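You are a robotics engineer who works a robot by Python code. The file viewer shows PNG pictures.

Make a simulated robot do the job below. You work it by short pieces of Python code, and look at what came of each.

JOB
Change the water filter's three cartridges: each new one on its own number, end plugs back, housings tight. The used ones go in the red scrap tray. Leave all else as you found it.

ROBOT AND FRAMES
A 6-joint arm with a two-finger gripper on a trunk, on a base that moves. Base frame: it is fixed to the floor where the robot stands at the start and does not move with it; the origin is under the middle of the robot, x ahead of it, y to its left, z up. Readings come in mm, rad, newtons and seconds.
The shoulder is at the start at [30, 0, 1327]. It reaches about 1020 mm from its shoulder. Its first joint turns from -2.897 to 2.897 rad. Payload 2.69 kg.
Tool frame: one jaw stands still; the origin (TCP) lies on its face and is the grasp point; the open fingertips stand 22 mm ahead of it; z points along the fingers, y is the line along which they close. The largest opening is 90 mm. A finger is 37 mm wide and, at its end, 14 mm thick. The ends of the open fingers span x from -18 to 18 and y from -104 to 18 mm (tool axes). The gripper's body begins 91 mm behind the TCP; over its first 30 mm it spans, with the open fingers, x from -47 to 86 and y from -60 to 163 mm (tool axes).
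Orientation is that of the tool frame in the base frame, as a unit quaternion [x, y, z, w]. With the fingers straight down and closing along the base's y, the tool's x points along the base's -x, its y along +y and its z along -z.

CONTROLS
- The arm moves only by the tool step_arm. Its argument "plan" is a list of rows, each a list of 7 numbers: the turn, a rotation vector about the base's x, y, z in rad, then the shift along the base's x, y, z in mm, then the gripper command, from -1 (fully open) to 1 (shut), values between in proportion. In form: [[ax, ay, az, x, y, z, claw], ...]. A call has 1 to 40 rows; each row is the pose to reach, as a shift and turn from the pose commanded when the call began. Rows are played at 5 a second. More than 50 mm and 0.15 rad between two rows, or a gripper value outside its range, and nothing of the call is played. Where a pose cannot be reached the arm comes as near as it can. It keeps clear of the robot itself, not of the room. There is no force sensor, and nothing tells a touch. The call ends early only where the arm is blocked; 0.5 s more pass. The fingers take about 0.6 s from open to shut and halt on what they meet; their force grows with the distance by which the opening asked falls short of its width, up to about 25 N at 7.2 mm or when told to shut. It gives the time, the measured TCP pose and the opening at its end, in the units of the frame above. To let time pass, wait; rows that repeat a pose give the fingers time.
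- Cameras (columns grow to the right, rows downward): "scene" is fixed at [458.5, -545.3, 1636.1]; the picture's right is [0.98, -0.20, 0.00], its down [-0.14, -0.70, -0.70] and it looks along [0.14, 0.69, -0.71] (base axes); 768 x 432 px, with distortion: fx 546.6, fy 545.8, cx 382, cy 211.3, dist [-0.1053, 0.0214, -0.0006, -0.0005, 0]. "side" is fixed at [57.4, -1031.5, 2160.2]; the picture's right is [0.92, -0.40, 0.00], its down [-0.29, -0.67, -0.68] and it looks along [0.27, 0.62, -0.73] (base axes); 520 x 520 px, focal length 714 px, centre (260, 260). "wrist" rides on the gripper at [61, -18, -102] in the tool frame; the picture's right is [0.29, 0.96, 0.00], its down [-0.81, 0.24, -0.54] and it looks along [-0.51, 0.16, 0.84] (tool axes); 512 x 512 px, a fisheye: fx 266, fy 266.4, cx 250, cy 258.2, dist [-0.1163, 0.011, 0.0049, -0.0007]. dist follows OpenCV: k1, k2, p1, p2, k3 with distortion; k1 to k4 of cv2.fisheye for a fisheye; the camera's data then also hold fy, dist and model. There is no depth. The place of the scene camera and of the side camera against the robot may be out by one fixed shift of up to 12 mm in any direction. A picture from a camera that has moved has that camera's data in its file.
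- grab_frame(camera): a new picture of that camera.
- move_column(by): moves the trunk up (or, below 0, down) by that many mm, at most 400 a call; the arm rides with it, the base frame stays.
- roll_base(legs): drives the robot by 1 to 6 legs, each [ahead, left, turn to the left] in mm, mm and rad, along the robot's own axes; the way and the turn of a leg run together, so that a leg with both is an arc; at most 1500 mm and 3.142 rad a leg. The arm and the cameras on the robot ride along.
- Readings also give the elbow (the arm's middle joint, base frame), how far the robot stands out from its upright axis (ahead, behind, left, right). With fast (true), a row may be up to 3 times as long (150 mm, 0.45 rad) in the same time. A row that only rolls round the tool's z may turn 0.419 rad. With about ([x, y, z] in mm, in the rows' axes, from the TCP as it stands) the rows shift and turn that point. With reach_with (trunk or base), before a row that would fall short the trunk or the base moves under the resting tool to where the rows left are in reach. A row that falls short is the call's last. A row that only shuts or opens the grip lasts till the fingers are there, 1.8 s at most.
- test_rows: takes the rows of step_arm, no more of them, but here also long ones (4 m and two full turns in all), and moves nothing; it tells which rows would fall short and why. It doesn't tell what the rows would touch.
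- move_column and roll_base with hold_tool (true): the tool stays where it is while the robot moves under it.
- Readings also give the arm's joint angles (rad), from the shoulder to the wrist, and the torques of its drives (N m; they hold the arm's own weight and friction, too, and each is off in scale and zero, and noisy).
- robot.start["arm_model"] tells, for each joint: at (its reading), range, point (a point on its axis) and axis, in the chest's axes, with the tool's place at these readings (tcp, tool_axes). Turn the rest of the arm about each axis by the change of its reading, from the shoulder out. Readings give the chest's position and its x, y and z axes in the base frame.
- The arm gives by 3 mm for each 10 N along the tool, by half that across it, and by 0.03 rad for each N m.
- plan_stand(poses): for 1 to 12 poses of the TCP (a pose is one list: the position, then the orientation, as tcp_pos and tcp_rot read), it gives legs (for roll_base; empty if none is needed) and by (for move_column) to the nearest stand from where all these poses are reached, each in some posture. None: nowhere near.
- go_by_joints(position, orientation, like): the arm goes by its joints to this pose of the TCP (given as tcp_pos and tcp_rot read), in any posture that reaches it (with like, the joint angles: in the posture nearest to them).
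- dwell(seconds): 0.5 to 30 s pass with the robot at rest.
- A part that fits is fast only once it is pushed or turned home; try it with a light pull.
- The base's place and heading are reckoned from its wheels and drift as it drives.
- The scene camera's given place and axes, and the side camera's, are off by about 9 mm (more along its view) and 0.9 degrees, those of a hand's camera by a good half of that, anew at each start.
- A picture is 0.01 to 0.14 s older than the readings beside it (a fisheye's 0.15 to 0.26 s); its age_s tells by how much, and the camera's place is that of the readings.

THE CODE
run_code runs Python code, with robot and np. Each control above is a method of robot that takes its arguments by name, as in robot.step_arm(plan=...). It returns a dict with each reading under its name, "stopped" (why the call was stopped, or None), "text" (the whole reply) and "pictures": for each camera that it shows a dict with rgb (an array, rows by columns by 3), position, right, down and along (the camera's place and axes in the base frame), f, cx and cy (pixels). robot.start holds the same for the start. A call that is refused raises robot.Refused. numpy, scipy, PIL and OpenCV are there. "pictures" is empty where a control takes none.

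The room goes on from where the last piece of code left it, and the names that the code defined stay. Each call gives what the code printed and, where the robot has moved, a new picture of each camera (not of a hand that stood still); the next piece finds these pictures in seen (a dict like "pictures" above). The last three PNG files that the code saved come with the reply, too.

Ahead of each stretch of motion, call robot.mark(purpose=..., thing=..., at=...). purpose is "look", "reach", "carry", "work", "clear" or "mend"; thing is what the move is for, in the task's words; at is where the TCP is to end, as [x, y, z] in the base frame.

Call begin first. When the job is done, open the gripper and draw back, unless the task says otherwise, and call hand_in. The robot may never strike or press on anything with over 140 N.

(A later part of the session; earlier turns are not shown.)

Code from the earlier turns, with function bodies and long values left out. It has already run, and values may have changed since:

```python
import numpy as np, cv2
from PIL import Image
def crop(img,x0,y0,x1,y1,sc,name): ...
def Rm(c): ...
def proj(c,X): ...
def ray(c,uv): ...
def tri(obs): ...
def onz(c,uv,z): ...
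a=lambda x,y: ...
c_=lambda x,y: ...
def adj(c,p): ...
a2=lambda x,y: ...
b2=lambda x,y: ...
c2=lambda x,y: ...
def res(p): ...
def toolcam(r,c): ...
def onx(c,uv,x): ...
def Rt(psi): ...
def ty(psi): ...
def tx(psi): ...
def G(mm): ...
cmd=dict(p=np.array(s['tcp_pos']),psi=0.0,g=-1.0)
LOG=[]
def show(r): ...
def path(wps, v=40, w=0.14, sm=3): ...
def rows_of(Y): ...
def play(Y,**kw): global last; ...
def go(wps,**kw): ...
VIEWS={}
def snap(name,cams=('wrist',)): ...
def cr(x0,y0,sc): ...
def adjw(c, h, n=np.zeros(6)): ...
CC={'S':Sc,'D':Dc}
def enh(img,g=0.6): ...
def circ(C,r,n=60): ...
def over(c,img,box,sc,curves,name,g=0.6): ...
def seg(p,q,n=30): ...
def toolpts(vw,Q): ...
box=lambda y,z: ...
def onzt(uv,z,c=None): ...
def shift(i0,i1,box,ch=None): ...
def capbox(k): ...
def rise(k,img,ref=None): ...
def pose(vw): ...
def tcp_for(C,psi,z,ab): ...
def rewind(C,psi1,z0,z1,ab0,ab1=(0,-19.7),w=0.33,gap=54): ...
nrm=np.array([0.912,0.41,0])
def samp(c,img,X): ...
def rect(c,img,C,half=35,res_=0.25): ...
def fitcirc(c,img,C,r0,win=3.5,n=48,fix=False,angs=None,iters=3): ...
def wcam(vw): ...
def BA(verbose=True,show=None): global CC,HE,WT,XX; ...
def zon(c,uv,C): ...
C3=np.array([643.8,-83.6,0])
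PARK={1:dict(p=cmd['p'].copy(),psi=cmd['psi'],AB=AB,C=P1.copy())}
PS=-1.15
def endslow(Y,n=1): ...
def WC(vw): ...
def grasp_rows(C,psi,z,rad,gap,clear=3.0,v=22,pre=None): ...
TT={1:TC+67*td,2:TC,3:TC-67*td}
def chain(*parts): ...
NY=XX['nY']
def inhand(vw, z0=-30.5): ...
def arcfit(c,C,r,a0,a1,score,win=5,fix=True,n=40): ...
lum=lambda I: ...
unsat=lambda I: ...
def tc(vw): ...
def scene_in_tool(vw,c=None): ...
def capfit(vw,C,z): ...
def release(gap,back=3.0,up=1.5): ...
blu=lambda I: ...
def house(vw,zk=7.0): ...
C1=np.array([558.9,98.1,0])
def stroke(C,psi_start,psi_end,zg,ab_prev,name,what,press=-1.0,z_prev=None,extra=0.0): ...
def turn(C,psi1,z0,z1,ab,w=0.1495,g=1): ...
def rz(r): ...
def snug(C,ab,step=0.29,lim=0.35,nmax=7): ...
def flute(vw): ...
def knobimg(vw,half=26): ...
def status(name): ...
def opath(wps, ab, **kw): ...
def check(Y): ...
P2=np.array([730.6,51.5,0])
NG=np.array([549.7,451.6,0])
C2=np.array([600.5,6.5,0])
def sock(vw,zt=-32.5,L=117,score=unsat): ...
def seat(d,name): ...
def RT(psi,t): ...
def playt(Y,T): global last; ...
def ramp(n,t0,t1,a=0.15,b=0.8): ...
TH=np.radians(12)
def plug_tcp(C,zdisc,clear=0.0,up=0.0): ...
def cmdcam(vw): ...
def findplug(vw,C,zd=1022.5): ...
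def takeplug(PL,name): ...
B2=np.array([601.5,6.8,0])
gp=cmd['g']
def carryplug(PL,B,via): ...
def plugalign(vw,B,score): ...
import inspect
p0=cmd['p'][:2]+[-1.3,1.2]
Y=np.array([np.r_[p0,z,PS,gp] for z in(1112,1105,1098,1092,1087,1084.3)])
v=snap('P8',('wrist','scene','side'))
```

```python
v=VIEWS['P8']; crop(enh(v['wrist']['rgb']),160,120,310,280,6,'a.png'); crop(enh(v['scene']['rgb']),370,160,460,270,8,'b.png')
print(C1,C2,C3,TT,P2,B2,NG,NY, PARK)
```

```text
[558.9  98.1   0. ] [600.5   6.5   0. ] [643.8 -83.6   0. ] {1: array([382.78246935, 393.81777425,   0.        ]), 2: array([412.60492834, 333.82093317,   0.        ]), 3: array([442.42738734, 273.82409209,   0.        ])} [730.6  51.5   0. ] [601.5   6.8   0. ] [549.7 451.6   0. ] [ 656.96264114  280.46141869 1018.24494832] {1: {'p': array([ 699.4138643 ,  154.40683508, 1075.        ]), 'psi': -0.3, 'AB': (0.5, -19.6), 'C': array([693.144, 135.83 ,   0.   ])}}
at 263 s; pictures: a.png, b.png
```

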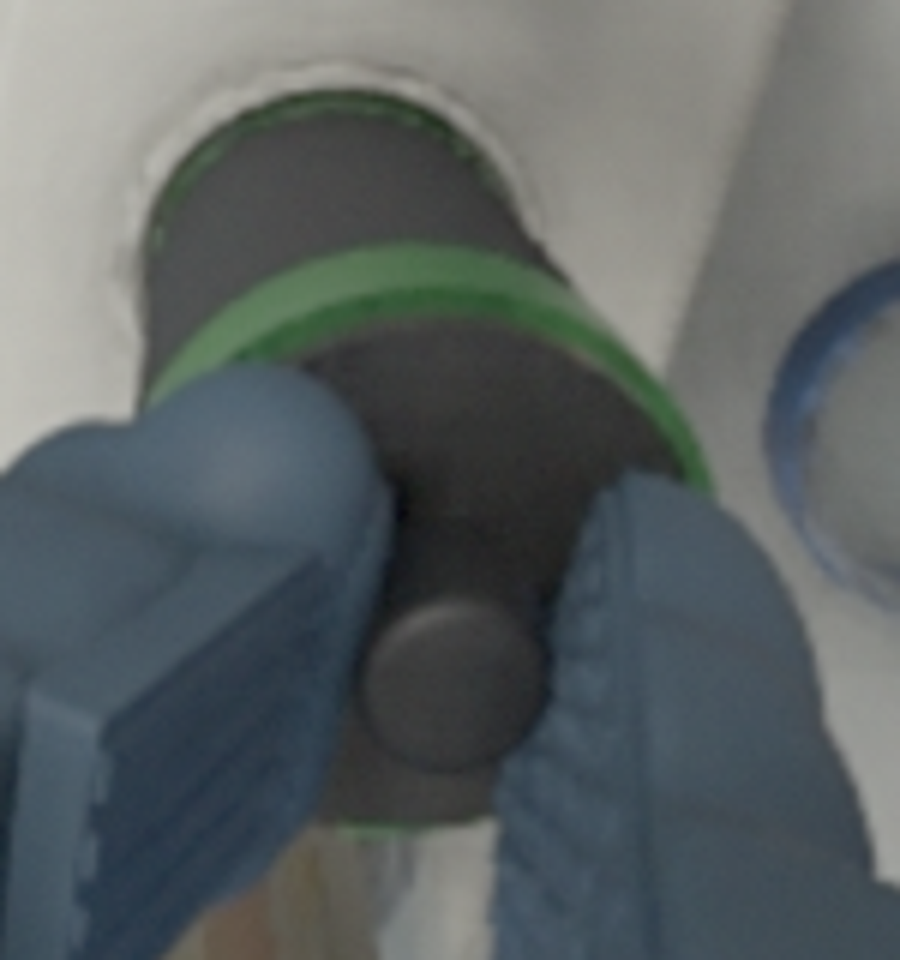

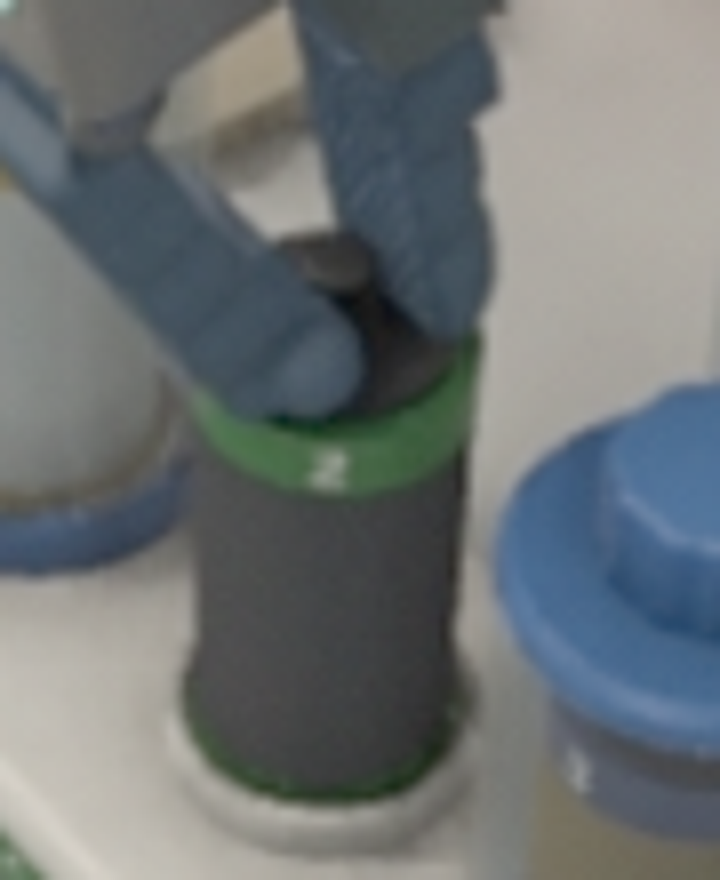

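```python
p=cmd['p'].copy()
Yr=np.array([np.r_[p+[0,0,1.0],PS,G(24)],np.r_[p+2*ty(PS)+[0,0,3],PS,G(24)],np.r_[p+2.5*ty(PS)+[0,0,14],PS,G(25)]])
PH=-0.7
hov=tcp_for(P2,PH,1104,(0,-19.8-3.5))
Y=chain(lambda:Yr,lambda:endslow(path([(np.r_[p[:2]+6*ty(PS)[:2],1128],PS,G(30),25),(np.r_[hov[:2]-25*ty(PS)[:2],1130],PH-0.05,G(54),35),(hov,PH,G(54),20)])))
T=np.r_[[TH]*3,ramp(len(Y)-3,TH,0,0.1,0.6)]
print(Y.round(1).tolist(),T.round(2))
robot.mark(purpose='clear',thing='end plug 2',at=list(Yr[-1,:3]))
playt(Y[:3],T[:3])
robot.mark(purpose='reach',thing='housing 2',at=list(tcp_for(P2,PH,1074,(0,-19.8))))
playt(Y[3:],T[3:])
v=snap('Q1',('wrist','scene')); print(capfit(v,P2,1043.4))
crop(enh(v['scene']['rgb']),370,160,460,270,8,'b.png')
```

```text
[[605.4, 10.3, 1085.3, -1.2, 0.5], [607.2, 11.1, 1087.3, -1.2, 0.5], [607.7, 11.3, 1098.3, -1.2, 0.4], [608.5, 11.7, 1105.9, -1.2, 0.4], [616.6, 15.1, 1116.0, -1.1, 0.3], [634.6, 22.6, 1126.2, -1.1, 0.2], [661.7, 33.8, 1128.9, -1.0, 0.1], [691.6, 46.2, 1129.4, -0.9, -0.1], [715.6, 56.3, 1125.6, -0.8, -0.1], [733.7, 64.0, 1117.1, -0.7, -0.2], [741.7, 67.6, 1108.4, -0.7, -0.2], [745.6, 69.3, 1104.0, -0.7, -0.2], [745.6, 69.3, 1104.0, -0.7, -0.2]] [0.21 0.21 0.21 0.21 0.19 0.14 0.07 0.02 0.   0.   0.   0.   0.  ]
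t 264.8 stop None tcp [607.3, 8.9, 1097.9] err [-0.4 -2.4 -0.4] rot err [-0.     0.002 -0.002] gap 24.7 tau [-0.05, -24.13, -1.77, -7.92, -0.04, -0.27, -0.16]
t 267.1 stop None tcp [745.3, 67.1, 1104.8] err [-0.3 -2.2  0.8] rot err [-0.001  0.003 -0.002] gap 53.9 tau [-0.04, -31.58, -0.16, -9.25, -0.11, -0.08, -0.01]
(array([ 729.75138247,   48.94169887, 1043.4       ]), np.float64(37.49286772633653), np.float64(0.09764387910026429), 71)
at 267 s; pictures: scene, wrist, side, b.png
```

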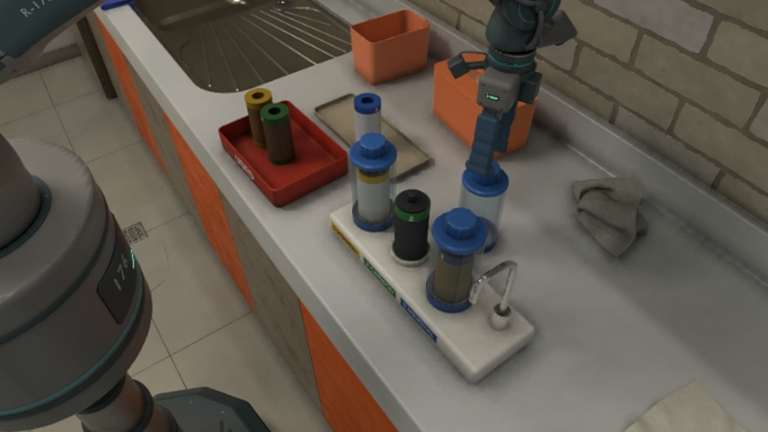

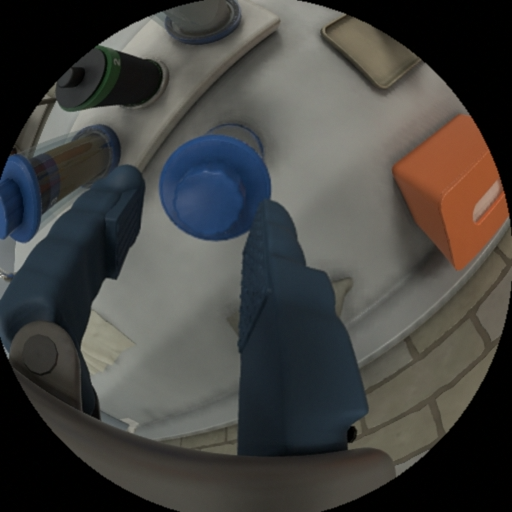

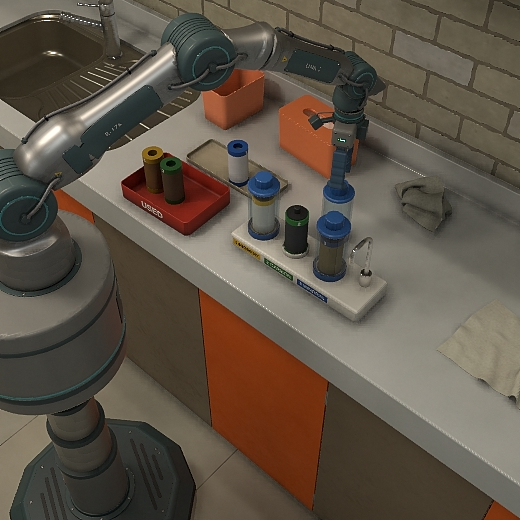

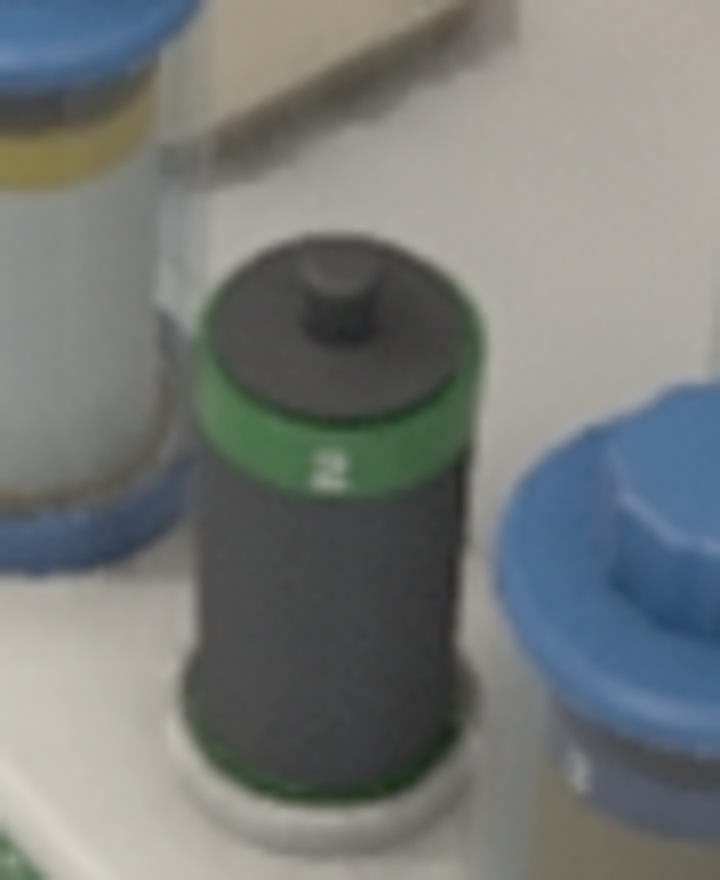

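```python
c=cmdcam(v); o=fitcirc(c,c['rgb'],[P2[0],P2[1],1043.4],38,win=4,n=72); print(o)
Pg=np.r_[o[0][:2],0]
Y=grasp_rows(Pg,PH,1074,19.8,54,clear=3.5,v=14); check(Y)
r=play(Y); v,Ct,Cb=status('Q2'); print(house(v))
```

```text
(array([ 729.73376643,   50.71914109, 1043.4       ]), np.float64(37.29380591385582), np.float64(0.09981933065692772), 71)
6 rows; max step 9.3 0.0 every row is in reach
t 269.5 stop None tcp [743.3, 66.2, 1075.6] err [0.8 0.3 1.6] rot err [-0.006  0.002 -0.004] gap 40.1
   q [-0.093, 1.072, 0.0, 1.072, -0.005, 0.997, 0.798] tau [0.46, -31.42, -1.01, -8.06, -0.05, -0.28, -0.12]
Q2 cap in tool [ -0.62 -19.69  32.17] cap [ 730.6   50.9 1043.9] tcp [ 743.    66.4 1075.9]
(array([ -0.62, -19.69,  32.17]), (array([  1.57, -17.91, 176.67]), np.float64(36.5), 0.17))
at 269 s; pictures: scene, wrist, side
```

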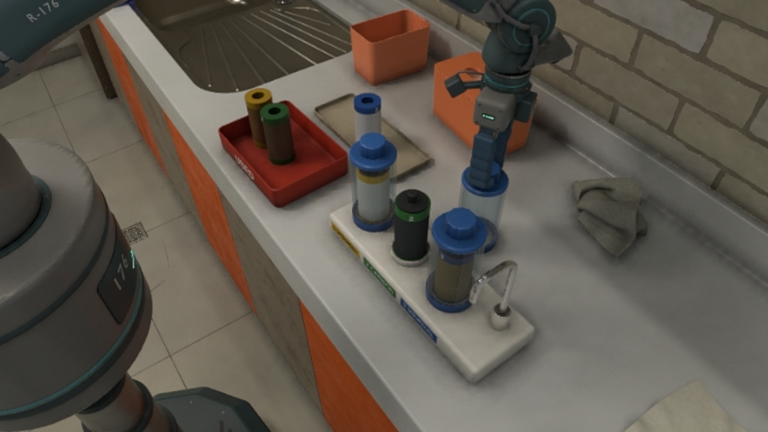

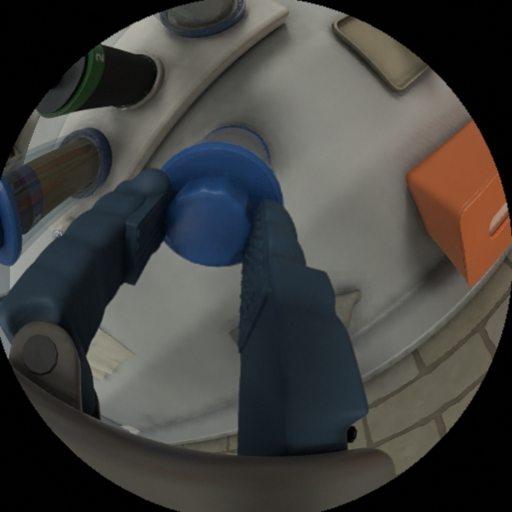

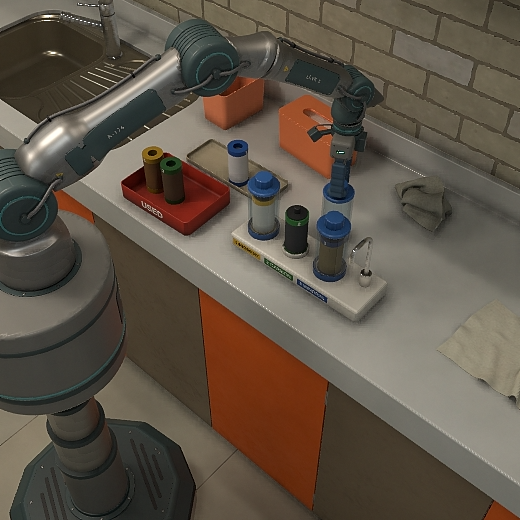

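```python
for k in ['M1','M2','M3','M4']:
    try: print(k,VIEWS[k]['cmd'],house(VIEWS[k]))
    except Exception as e: print(k,e)
ABh=(-0.2,-19.4)
Y=opath([(Pg,1090,PH,1,12),(Pg-6*nrm,1262,PH,1,42),(Pg-40*nrm,1287,PH,1,42),(C2+25*nrm,1287,PH,1,38),(C2,1282,PH,1,18),(C2,1266,PH,1,14)],ABh)
Y=endslow(Y); print(Y[:,:3].round(0).tolist()); check(Y)
robot.mark(purpose='carry',thing='housing 2 over the new cartridge 2',at=list(tcp_for(C2,PH,1125,ABh)))
r=play(Y); v,Ct,Cb=status('Q3'); print(house(v))
```

```text
M1 {'p': array([ 682.00737434,  152.87613473, 1074.        ]), 'psi': 0.5, 'g': 1.0} (array([  0.75, -19.97,  31.65]), (array([  3.29, -18.69, 176.15]), np.float64(36.5), 0.16))
M2 {'p': array([ 550.3012106 ,  115.50864213, 1137.        ]), 'psi': 0.5, 'g': 1.0} (array([  1.21, -20.11,  30.98]), (array([  3.17, -19.1 , 175.48]), np.float64(36.5), 0.21))
M3 {'p': array([ 549.79308375,  115.9321012 , 1123.        ]), 'psi': 0.5, 'g': 1.0} (array([  0.99, -20.11,  31.21]), (array([  2.85, -18.88, 175.71]), np.float64(36.5), 0.24))
M4 {'p': array([ 565.0486833 ,   79.84017849, 1122.3       ]), 'psi': -2.75, 'g': 1.0} (array([  0.56, -19.78,  30.52]), (array([  2.23, -19.23, 175.02]), np.float64(36.5), 0.17))
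[[742.0, 66.0, 1078.0], [742.0, 66.0, 1092.0], [741.0, 65.0, 1121.0], [740.0, 65.0, 1159.0], [739.0, 64.0, 1200.0], [732.0, 61.0, 1239.0], [715.0, 55.0, 1268.0], [686.0, 45.0, 1283.0], [655.0, 36.0, 1286.0], [630.0, 28.0, 1284.0], [617.0, 23.0, 1277.0], [613.0, 21.0, 1271.0], [613.0, 21.0, 1266.0], [613.0, 21.0, 1266.0]]
14 rows; max step 41.6 0.0 every row is in reach
t 272.4 stop None tcp [612.8, 20.8, 1264.9] err [-0.  -0.7 -1.1] rot err [ 0.001  0.002 -0.002] gap 40.1
   q [-0.037, 0.517, 0.0, 1.581, 0.002, 1.042, 0.737] tau [0.06, -24.15, -0.8, -10.27, -0.21, 0.05, -0.09]
Q3 cap in tool [ -0.5  -19.58  32.  ] cap [ 599.8    5.7 1233.7] tcp [ 612.2   21.  1265.7]
(array([ -0.5 , -19.58,  32.  ]), (array([  1.72, -18.25, 176.5 ]), np.float64(36.5), 0.15))
at 272 s; pictures: scene, wrist, side
```

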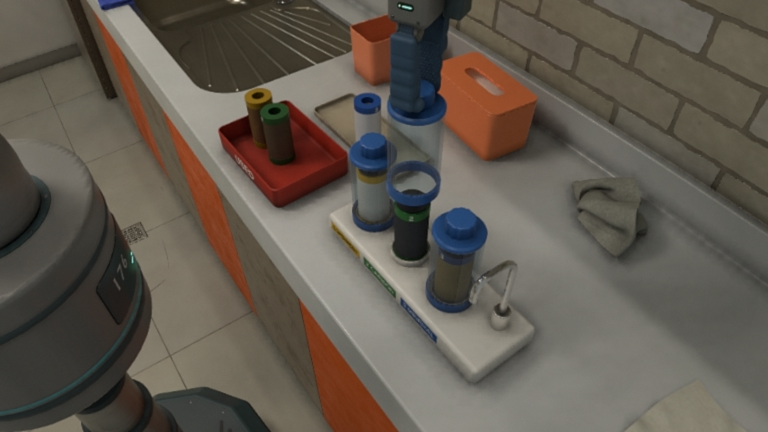

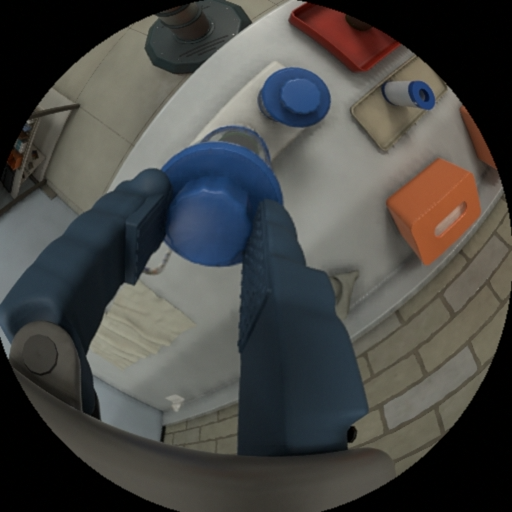

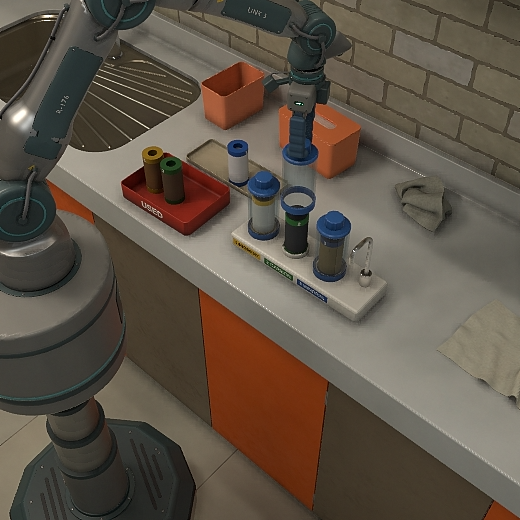

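```python
p,R,_,_=pose(v); b=house(v)[1][0]; print('bottom (wrist)',p+R@b)
cs=dict(CC['S']); cs['rgb']=v['scene']['rgb']
print('ring',arcfit(cs,[600.5,6.5,1089.2],36.5,190,330,blu,win=4))
print('ring up',arcfit(cs,[600.5,6.5,1101],36.5,10,150,blu,win=4))
print('cart',fitcirc(cs,VIEWS['Q2']['scene']['rgb'],[600.5,6.5,1060],27,win=3,fix=True))
over(cs,cs['rgb'],(370,140,460,270),8,[circ(np.array([600.5,6.5,1089.2]),36.5),circ(np.array([600.5,6.5,1060]),27),circ(np.array([600.5,6.5,955]),29.3)],'a.png')
```

```text
bottom (wrist) [ 598.49425916    8.17184505 1089.20037673]
ring (array([ 600.73,    5.04, 1089.2 ]), np.float64(36.5), 0.2)
ring up (array([ 602.03,   14.02, 1101.  ]), np.float64(36.5), 0.14)
cart (array([ 601.80978623,    5.89777871, 1060.        ]), np.float64(26.993828748328628), np.float64(0.37634324199310143), 48)
at 272 s; pictures: a.png
```

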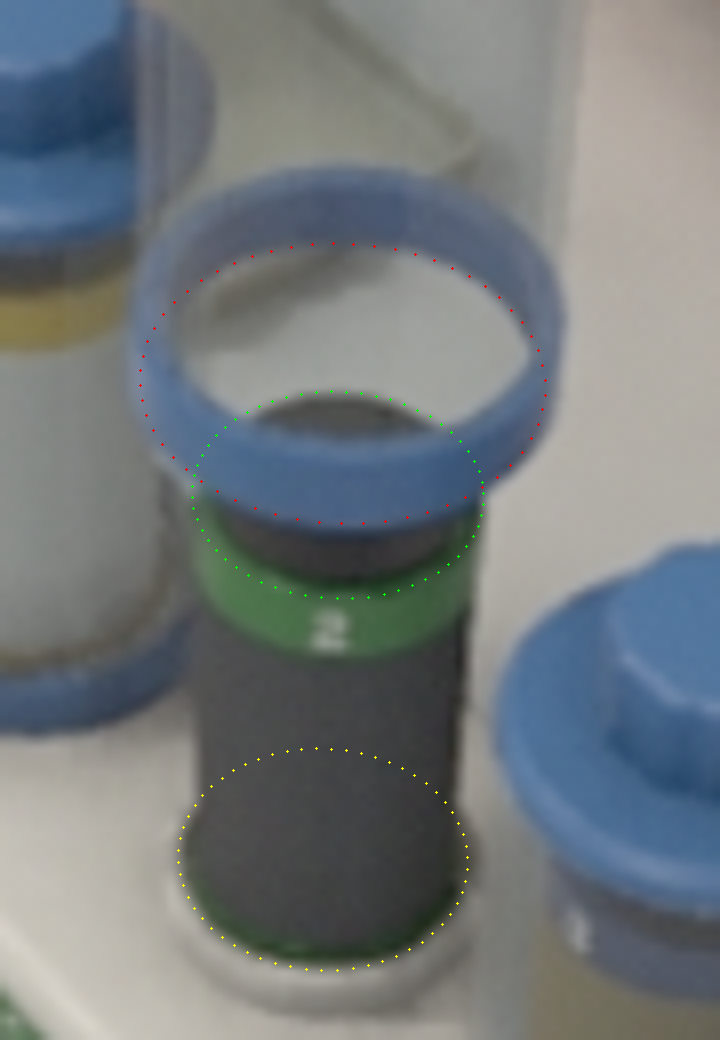

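```python
Cd=C2+[0.8,0.2,0]
Y=endslow(opath([(Cd,1228,PH,1,12),(Cd,1160,PH,1,26),(Cd,1138,PH,1,14)],ABh)); print(Y[:,2].round(0))
r=play(Y); v,Ct,Cb=status('Q4'); print(house(v))
p,R,_,_=pose(v); b=house(v)[1][0]; print('bottom (wrist)',p+R@b)
cs['rgb']=v['scene']['rgb']; zb=(p+R@b)[2]
print('ring',arcfit(cs,[600.5,6.5,zb],36.5,190,330,blu,win=4))
over(cs,cs['rgb'],(370,190,460,290),8,[circ(np.array([600.5,6.5,zb]),36.5),circ(np.array([600.5,6.5,955]),29.3)],'a.png')
```

```text
[1262. 1255. 1244. 1231. 1213. 1191. 1170. 1152. 1142. 1138. 1138.]
t 274.7 stop None tcp [614.4, 22.4, 1137.2] err [ 0.8  0.7 -0.8] rot err [ 0.001  0.002 -0.002] gap 40.1
   q [-0.037, 0.686, 0.0, 1.669, 0.002, 0.784, 0.738] tau [-0.58, -27.41, -0.78, -7.85, -0.14, 0.0, -0.04]
Q4 cap in tool [ -0.68 -19.67  32.07] cap [ 602.1    7.  1105.9] tcp [ 614.4   22.4 1138. ]
(array([ -0.68, -19.67,  32.07]), (array([  1.88, -18.66, 176.57]), np.float64(36.5), 0.16))
bottom (wrist) [600.43240956   9.69144155 961.39755207]
ring (array([601.68,   6.79, 961.4 ]), np.float64(36.5), 0.27)
at 275 s; pictures: scene, wrist, side, a.png
```

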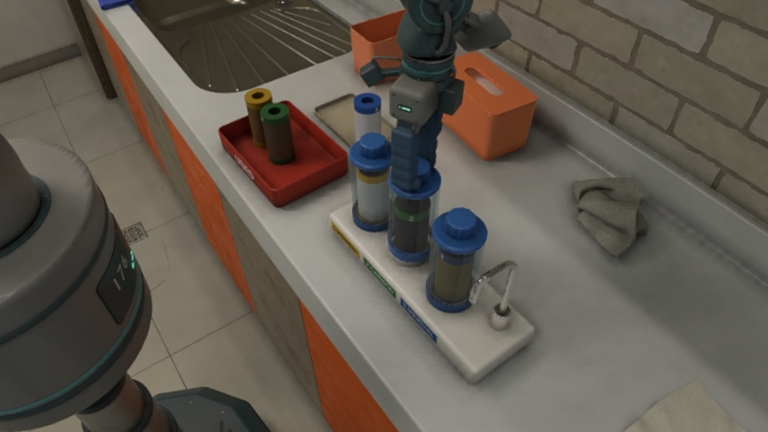

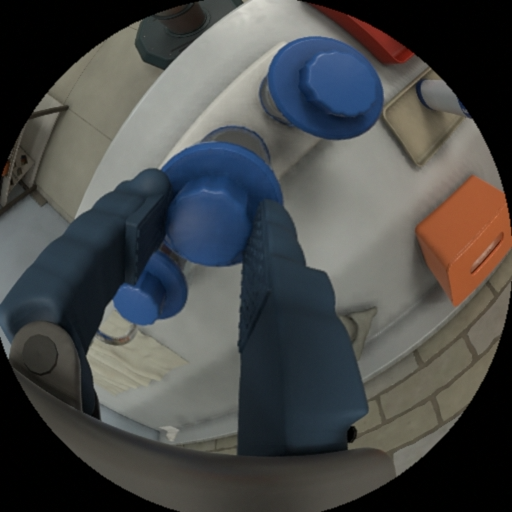

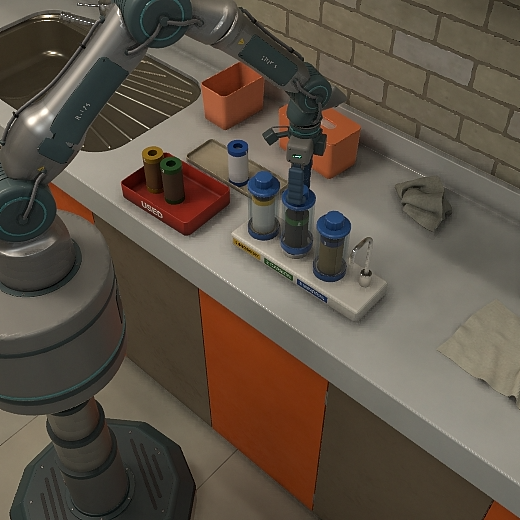

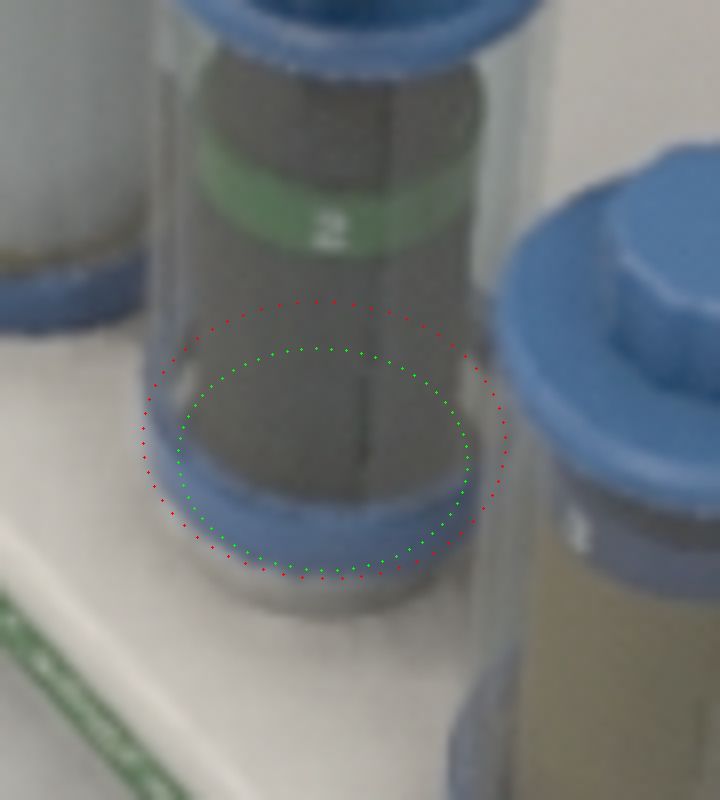

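```python
Cd=C2+[-0.1,-0.5,0]
Y=np.array([np.r_[tcp_for(Cd,PH,z,ABh),PH,1] for z in(1135,1131,1127,1124.3,1124.3)])
r=play(Y); v,Ct,Cb=status('Q5'); print(house(v))
```

```text
t 275.8 stop None tcp [613.0, 23.0, 1126.4] err [0.3 2.  2.1] rot err [-0.002  0.001 -0.004] gap 40.1
   q [-0.037, 0.703, 0.0, 1.676, 0.0, 0.759, 0.74] tau [1.91, -22.99, -0.74, -7.08, -0.6, -0.2, -0.04]
Q5 cap in tool [ -0.57 -19.68  32.23] cap [ 601.1    7.6 1094. ] tcp [ 613.4   23.  1126.2]
(array([ -0.57, -19.68,  32.23]), (array([  2.04, -19.06, 176.73]), np.float64(36.5), 0.16))
at 276 s; pictures: scene, wrist, side
```

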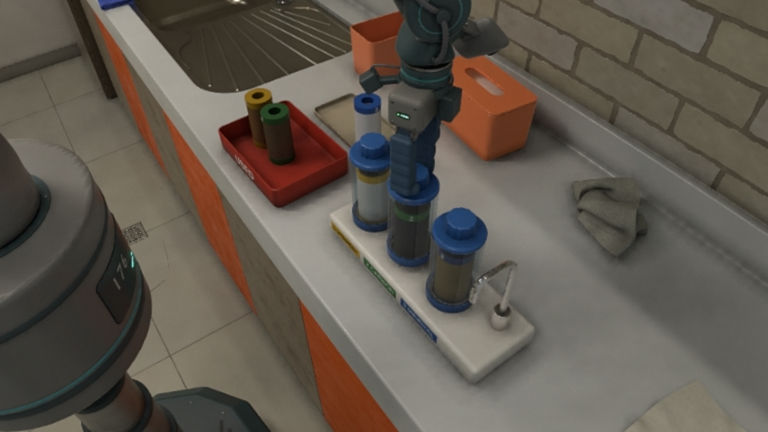

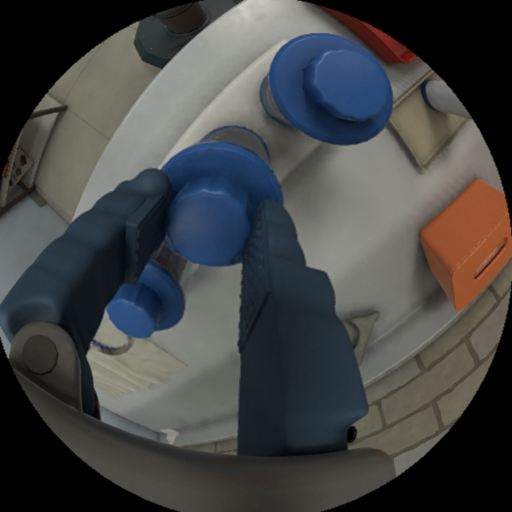

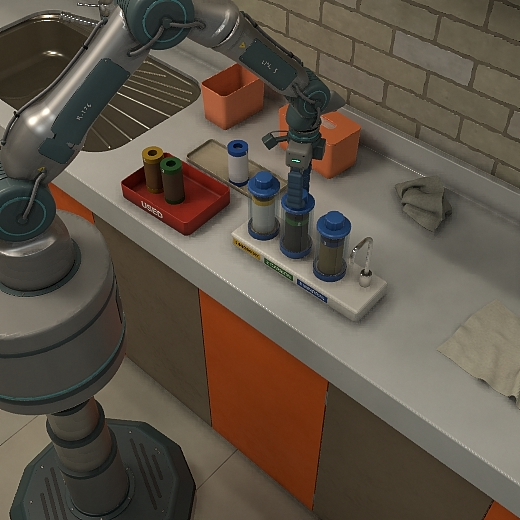

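```python
ab=(-0.55,-19.7)
Y=turn(C2,-2.88,1124.5,1123.6,ab); check(Y)
robot.mark(purpose='work',thing='housing 2: screw on',at=list(Y[-1,:3]))
r=play(Y); v,Ct,Cb=status('Q6')
assert not r['stopped']
ab,v=stroke(C2,2.87,-2.88,1124.4,ab,'Q7','housing 2',z_prev=1124.8)
```

```text
16 rows; max step 2.9 0.145 every row is in reach
t 279.3 stop None tcp [606.7, -12.0, 1125.0] err [0.6 0.4 1.4] rot err [ 0.001 -0.004 -0.001] gap 40.1
   q [0.023, 0.689, 0.0, 1.709, 0.0, 0.737, 2.857] tau [1.13, -23.57, -1.94, -6.7, -0.26, 0.08, -0.16]
Q6 cap in tool [ -0.52 -19.72  31.51] cap [ 600.6    6.6 1094.2] tcp [ 606.   -12.3 1125.7]
t 284.9 stop None tcp [596.0, -12.5, 1124.3] err [ 0.8 -0.  -0.1] rot err [-0.004  0.001  0.003] gap 40.3
   q [0.021, 0.674, 0.0, 1.742, -0.003, 0.724, -2.892] tau [-0.14, -24.11, -1.76, -7.93, -0.05, -0.07, -0.13]
Q7a cap in tool [ -1.28 -19.82  31.52] cap [ 600.3    6.8 1093.3] tcp [ 596.3  -12.6 1124.8]
t 293.3 stop None tcp [608.0, -11.7, 1122.8] err [1.2 0.5 1.5] rot err [-0.004 -0.003 -0.005] gap 40.3
   q [0.021, 0.696, 0.0, 1.705, -0.005, 0.735, 2.866] tau [0.6, -24.62, -1.26, -8.29, -0.29, -0.21, -0.08]
Q7b cap in tool [ -1.27 -19.92  31.03] cap [ 601.     7.2 1091.6] tcp [ 607.2  -11.6 1122.7]
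at 293 s; pictures: scene, wrist, side
```

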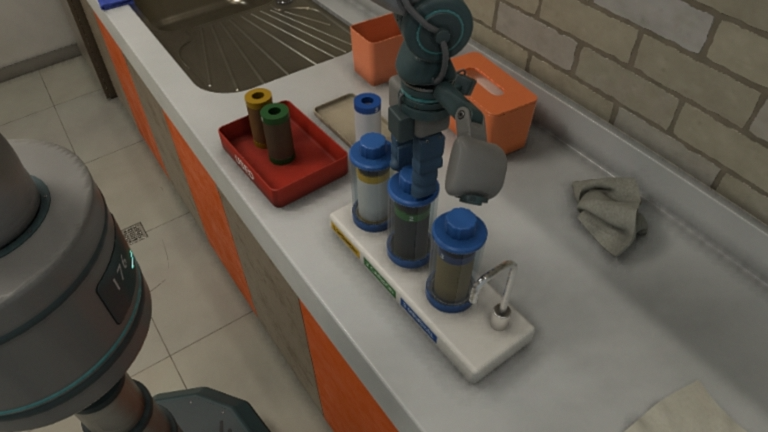

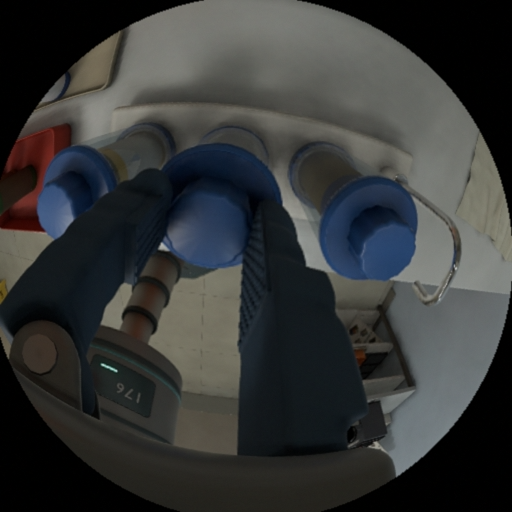

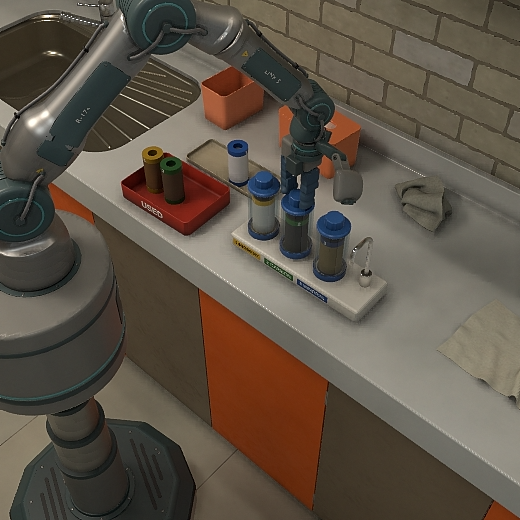

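```python
ab,v=stroke(C2,2.87,-2.88,1122.0,ab,'Q8','housing 2',z_prev=1122.4)
assert not last['stopped'] and last['joint torques'][6]<0.3
ab,v=stroke(C2,2.87,-2.02,1119.6,ab,'Q9','housing 2',z_prev=1120.0)
```

```text
t 298.3 stop None tcp [595.8, -12.6, 1121.3] err [ 0.6 -0.1 -0.7] rot err [ 0.     0.002 -0.001] gap 40.0
   q [0.023, 0.674, 0.0, 1.745, 0.0, 0.721, -2.892] tau [0.51, -25.59, -1.27, -7.27, -0.29, 0.35, -0.08]
Q8a cap in tool [ -1.03 -19.72  32.01] cap [ 599.9    7.1 1090.7] tcp [ 595.7  -12.2 1122.7]
t 306.6 stop None tcp [606.8, -13.2, 1119.3] err [ 0.2 -0.9  0.3] rot err [-0.002  0.002  0.003] gap 40.0
   q [0.021, 0.702, 0.0, 1.703, -0.003, 0.735, 2.859] tau [1.46, -24.78, -1.3, -9.06, -0.35, -0.63, -0.13]
Q8b cap in tool [ -1.1  -19.91  31.79] cap [ 600.5    7.  1088.5] tcp [ 606.8  -12.  1120.3]
t 312.2 stop None tcp [596.3, -12.8, 1117.5] err [ 1.1 -0.3 -2.1] rot err [-0.002  0.     0.003] gap 40.0
   q [0.023, 0.682, 0.0, 1.744, 0.0, 0.712, -2.897] tau [1.52, -23.82, -0.94, -6.0, -0.52, 0.49, -0.18]
Q9a cap in tool [ -1.86 -19.52  30.74] cap [ 599.9    6.7 1088. ] tcp [ 596.5  -12.6 1118.7]
t 319.4 stop None tcp [620.0, -1.2, 1117.8] err [ 0.9 -0.8  1.6] rot err [ 0.    -0.004 -0.002] gap 40.0
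   q [0.002, 0.726, 0.0, 1.662, 0.003, 0.745, 2.018] tau [2.1, -25.36, -1.44, -7.75, -0.48, -0.27, -0.01]
Q9b cap in tool [ -1.77 -19.91  30.77] cap [ 601.1    6.6 1086.8] tcp [ 619.7   -0.6 1117.7]
at 319 s; pictures: scene, wrist, side
```

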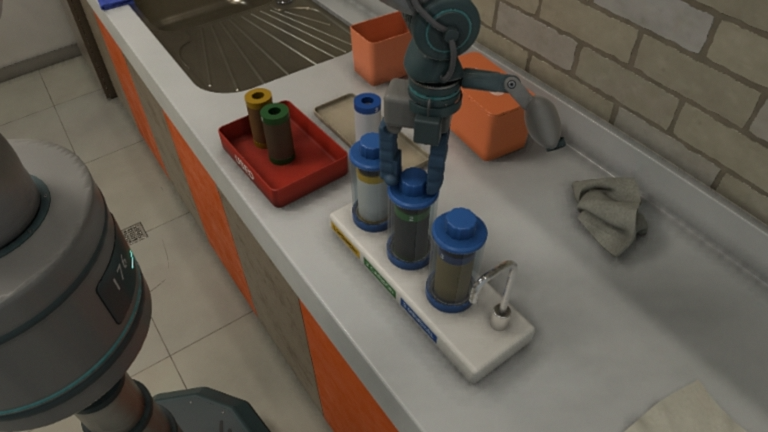

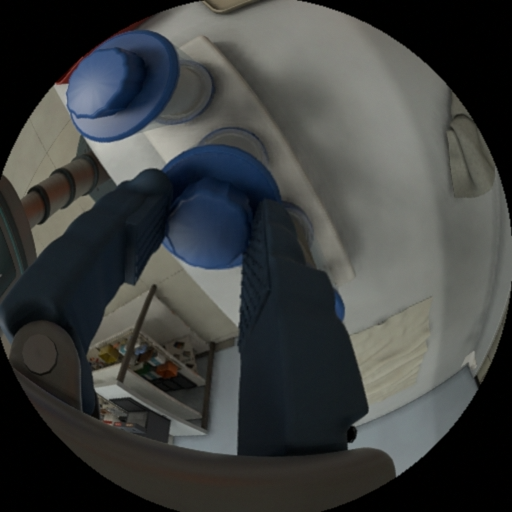

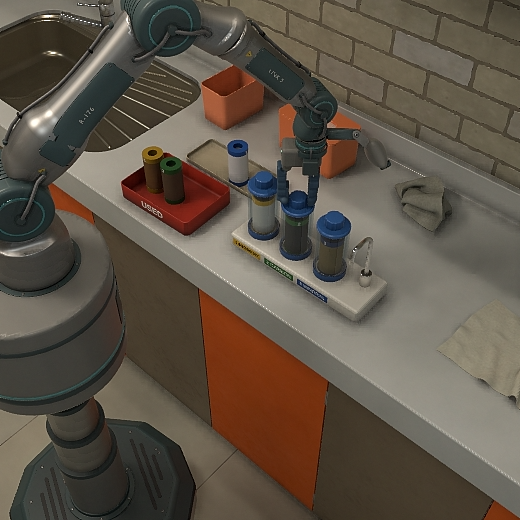

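```python
robot.mark(purpose='work',thing='housing 2: tighten to its stop',at=list(tcp_for(C2,-2.6,1116,ab)))
snug(C2,ab); v,Ct,Cb=status('Q10')
```

```text
t 320.1 stop None tcp [616.0, -6.2, 1117.1] err [-0.3 -0.8  1.1] rot err [ 0.001 -0.006  0.009] gap 40.0
   q [0.01, 0.723, 0.0, 1.67, 0.002, 0.74, 2.29] tau [2.86, -25.49, -0.96, -8.41, -0.38, -0.21, 0.2]
   psi -2.31
t 320.9 stop None tcp [611.5, -10.3, 1116.6] err [-0.8 -0.8  0.7] rot err [-0.002 -0.009  0.005] gap 40.4
   q [0.017, 0.712, 0.0, 1.691, -0.003, 0.726, 2.578] tau [1.41, -24.41, -0.76, -10.12, -0.3, -0.69, 0.21]
   psi -2.6
Q10 cap in tool [ -1.72 -20.24  31.01] cap [ 600.     6.5 1086.4] tcp [ 611.7   -9.9 1117.5]
at 321 s; pictures: scene, wrist, side
```

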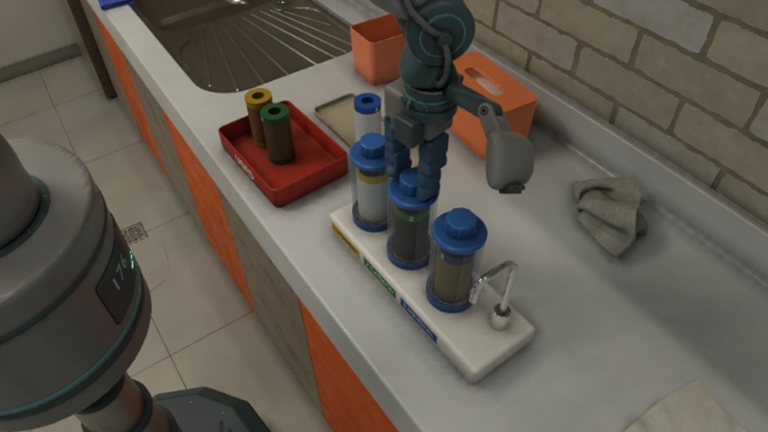

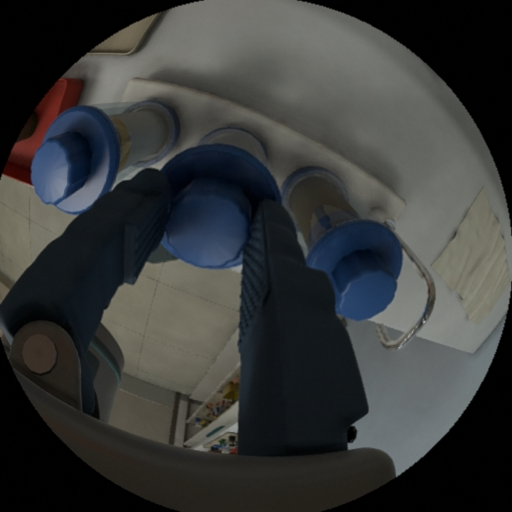

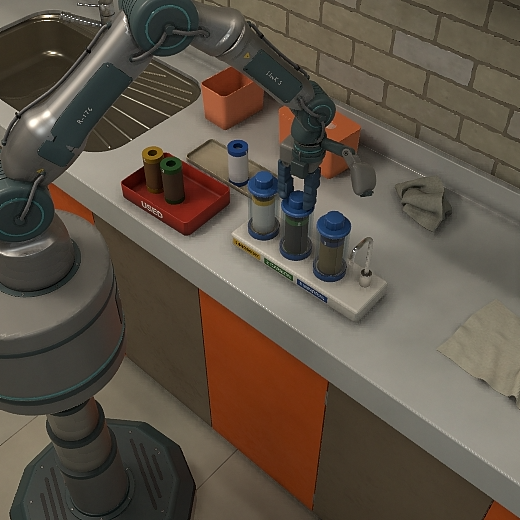

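```python
ims=[enh(VIEWS[k]['wrist']['rgb'],.55)[135:280,145:290] for k in('Q9a','Q9b','Q10','M7b','M8','M9')]
im=np.concatenate([np.concatenate(ims[:3],1),np.concatenate(ims[3:],1)],0)
Image.fromarray(im).resize((im.shape[1]*3,im.shape[0]*3),Image.BICUBIC).save('a.png')
ims=[enh(VIEWS[k]['scene']['rgb'],.7)[160:275,375:455] for k in('Q9b','Q10')]
im=np.concatenate(ims,1); Image.fromarray(im).resize((im.shape[1]*7,im.shape[0]*7),Image.BICUBIC).save('b.png')
for c_,r_ in LOG:
    if abs(r_['tcp_pos'][2]-1118)<6 and r_['tcp_pos'][1]>60 and r_['time']>120: print(r_['time'],round(c_['psi'],2),r_['finger_gap'],r_['joint torques'][6],r_['tcp_pos'])
```

```text
132.3 -2.54 39.9 -0.11 [569.8, 81.1, 1121.9]
133.1 -2.75 39.9 -0.2 [566.4, 79.9, 1120.5]
138.7 3.07 40.6 -0.09 [556.9, 77.0, 1120.7]
147.1 -2.75 40.6 -0.06 [566.5, 80.6, 1118.7]
152.0 2.5 40.0 -0.08 [548.8, 81.2, 1119.3]
157.2 -0.8 40.0 -0.11 [572.9, 113.3, 1116.9]
157.9 -1.09 40.0 0.01 [576.8, 107.2, 1117.5]
158.6 -1.38 40.0 0.21 [578.0, 102.9, 1118.3]
159.4 -1.67 40.5 0.5 [578.4, 97.2, 1118.6]
160.3 -1.87 39.9 0.3 [578.7, 93.9, 1117.5]
at 321 s; pictures: a.png, b.png
```

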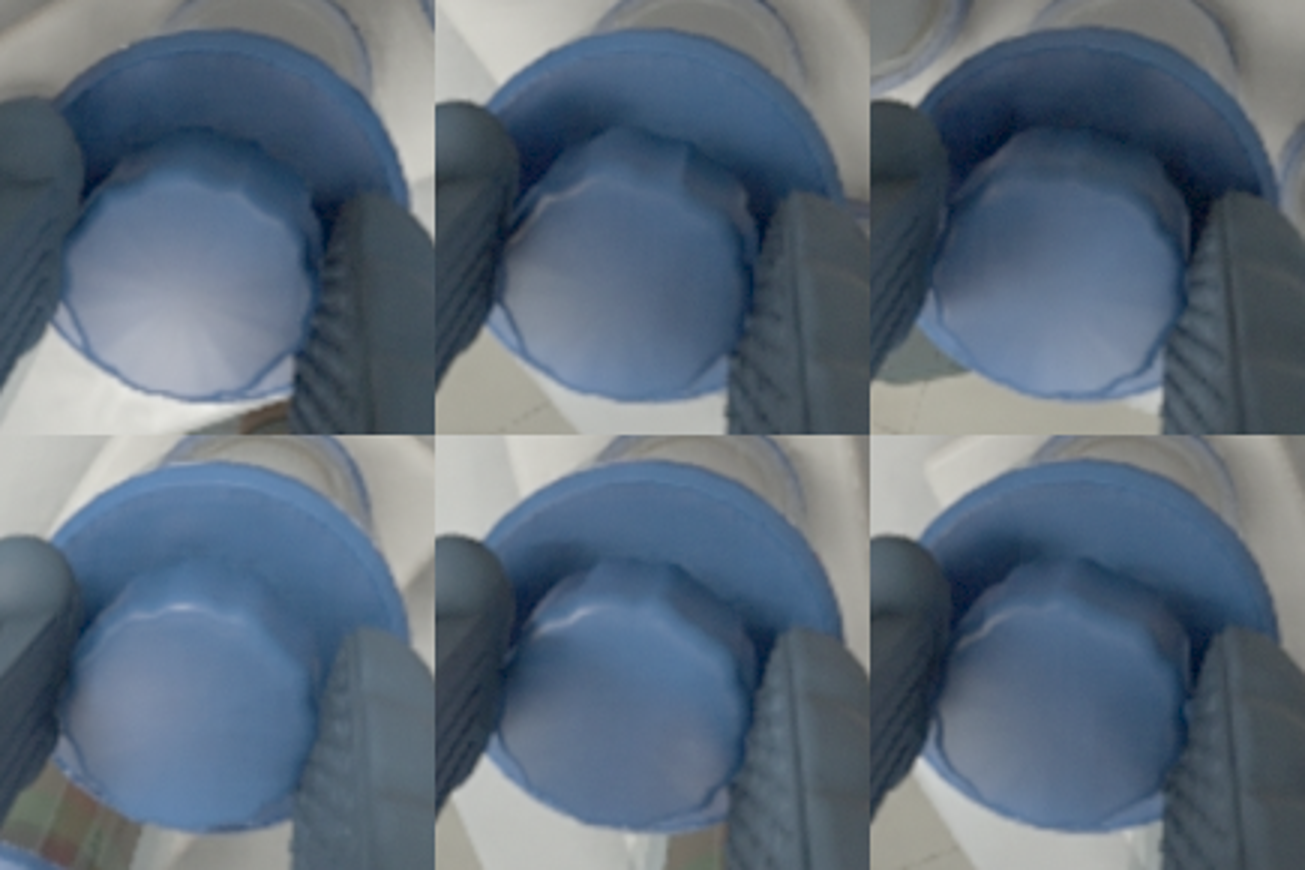

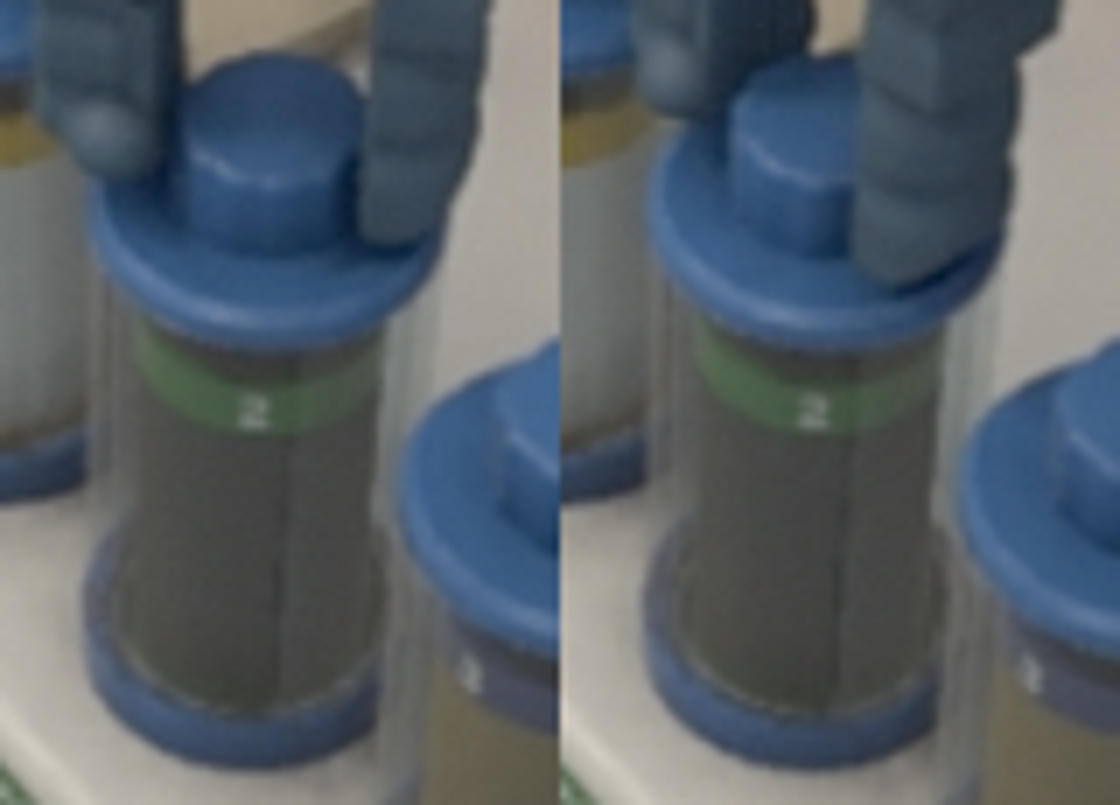

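```python
def unwrap(k):
    vw=VIEWS[k]; c=tc(vw); C,_=house(vw); th=np.radians(np.arange(-180,180,0.5)); rr=np.arange(15,24,0.1)
    X=np.stack([C[0]+np.outer(rr,np.cos(th)),C[1]+np.outer(rr,np.sin(th)),C[2]-23.7+np.zeros((len(rr),len(th)))],-1)
    return samp(c,c['rgb'],X)
keys=('Q9a','Q9b','Q10','M7a','M7b','M8','M9')
U=[unwrap(k) for k in keys]
im=np.concatenate([np.r_[enh(np.clip(u,0,255).astype(np.uint8),.5),np.zeros((3,720,3),np.uint8)] for u in U],0)
Image.fromarray(im).resize((1440,im.shape[0]*2),Image.BICUBIC).save('a.png')
for k in keys: print(k,VIEWS[k]['cmd']['psi'])
```

```text
Q9a 2.87
Q9b -2.0200000000000005
Q10 -2.6000000000000005
M7a 2.5
M7b -0.7999999999999998
M8 -1.67
M9 -1.8699999999999999
at 321 s; pictures: a.png
```

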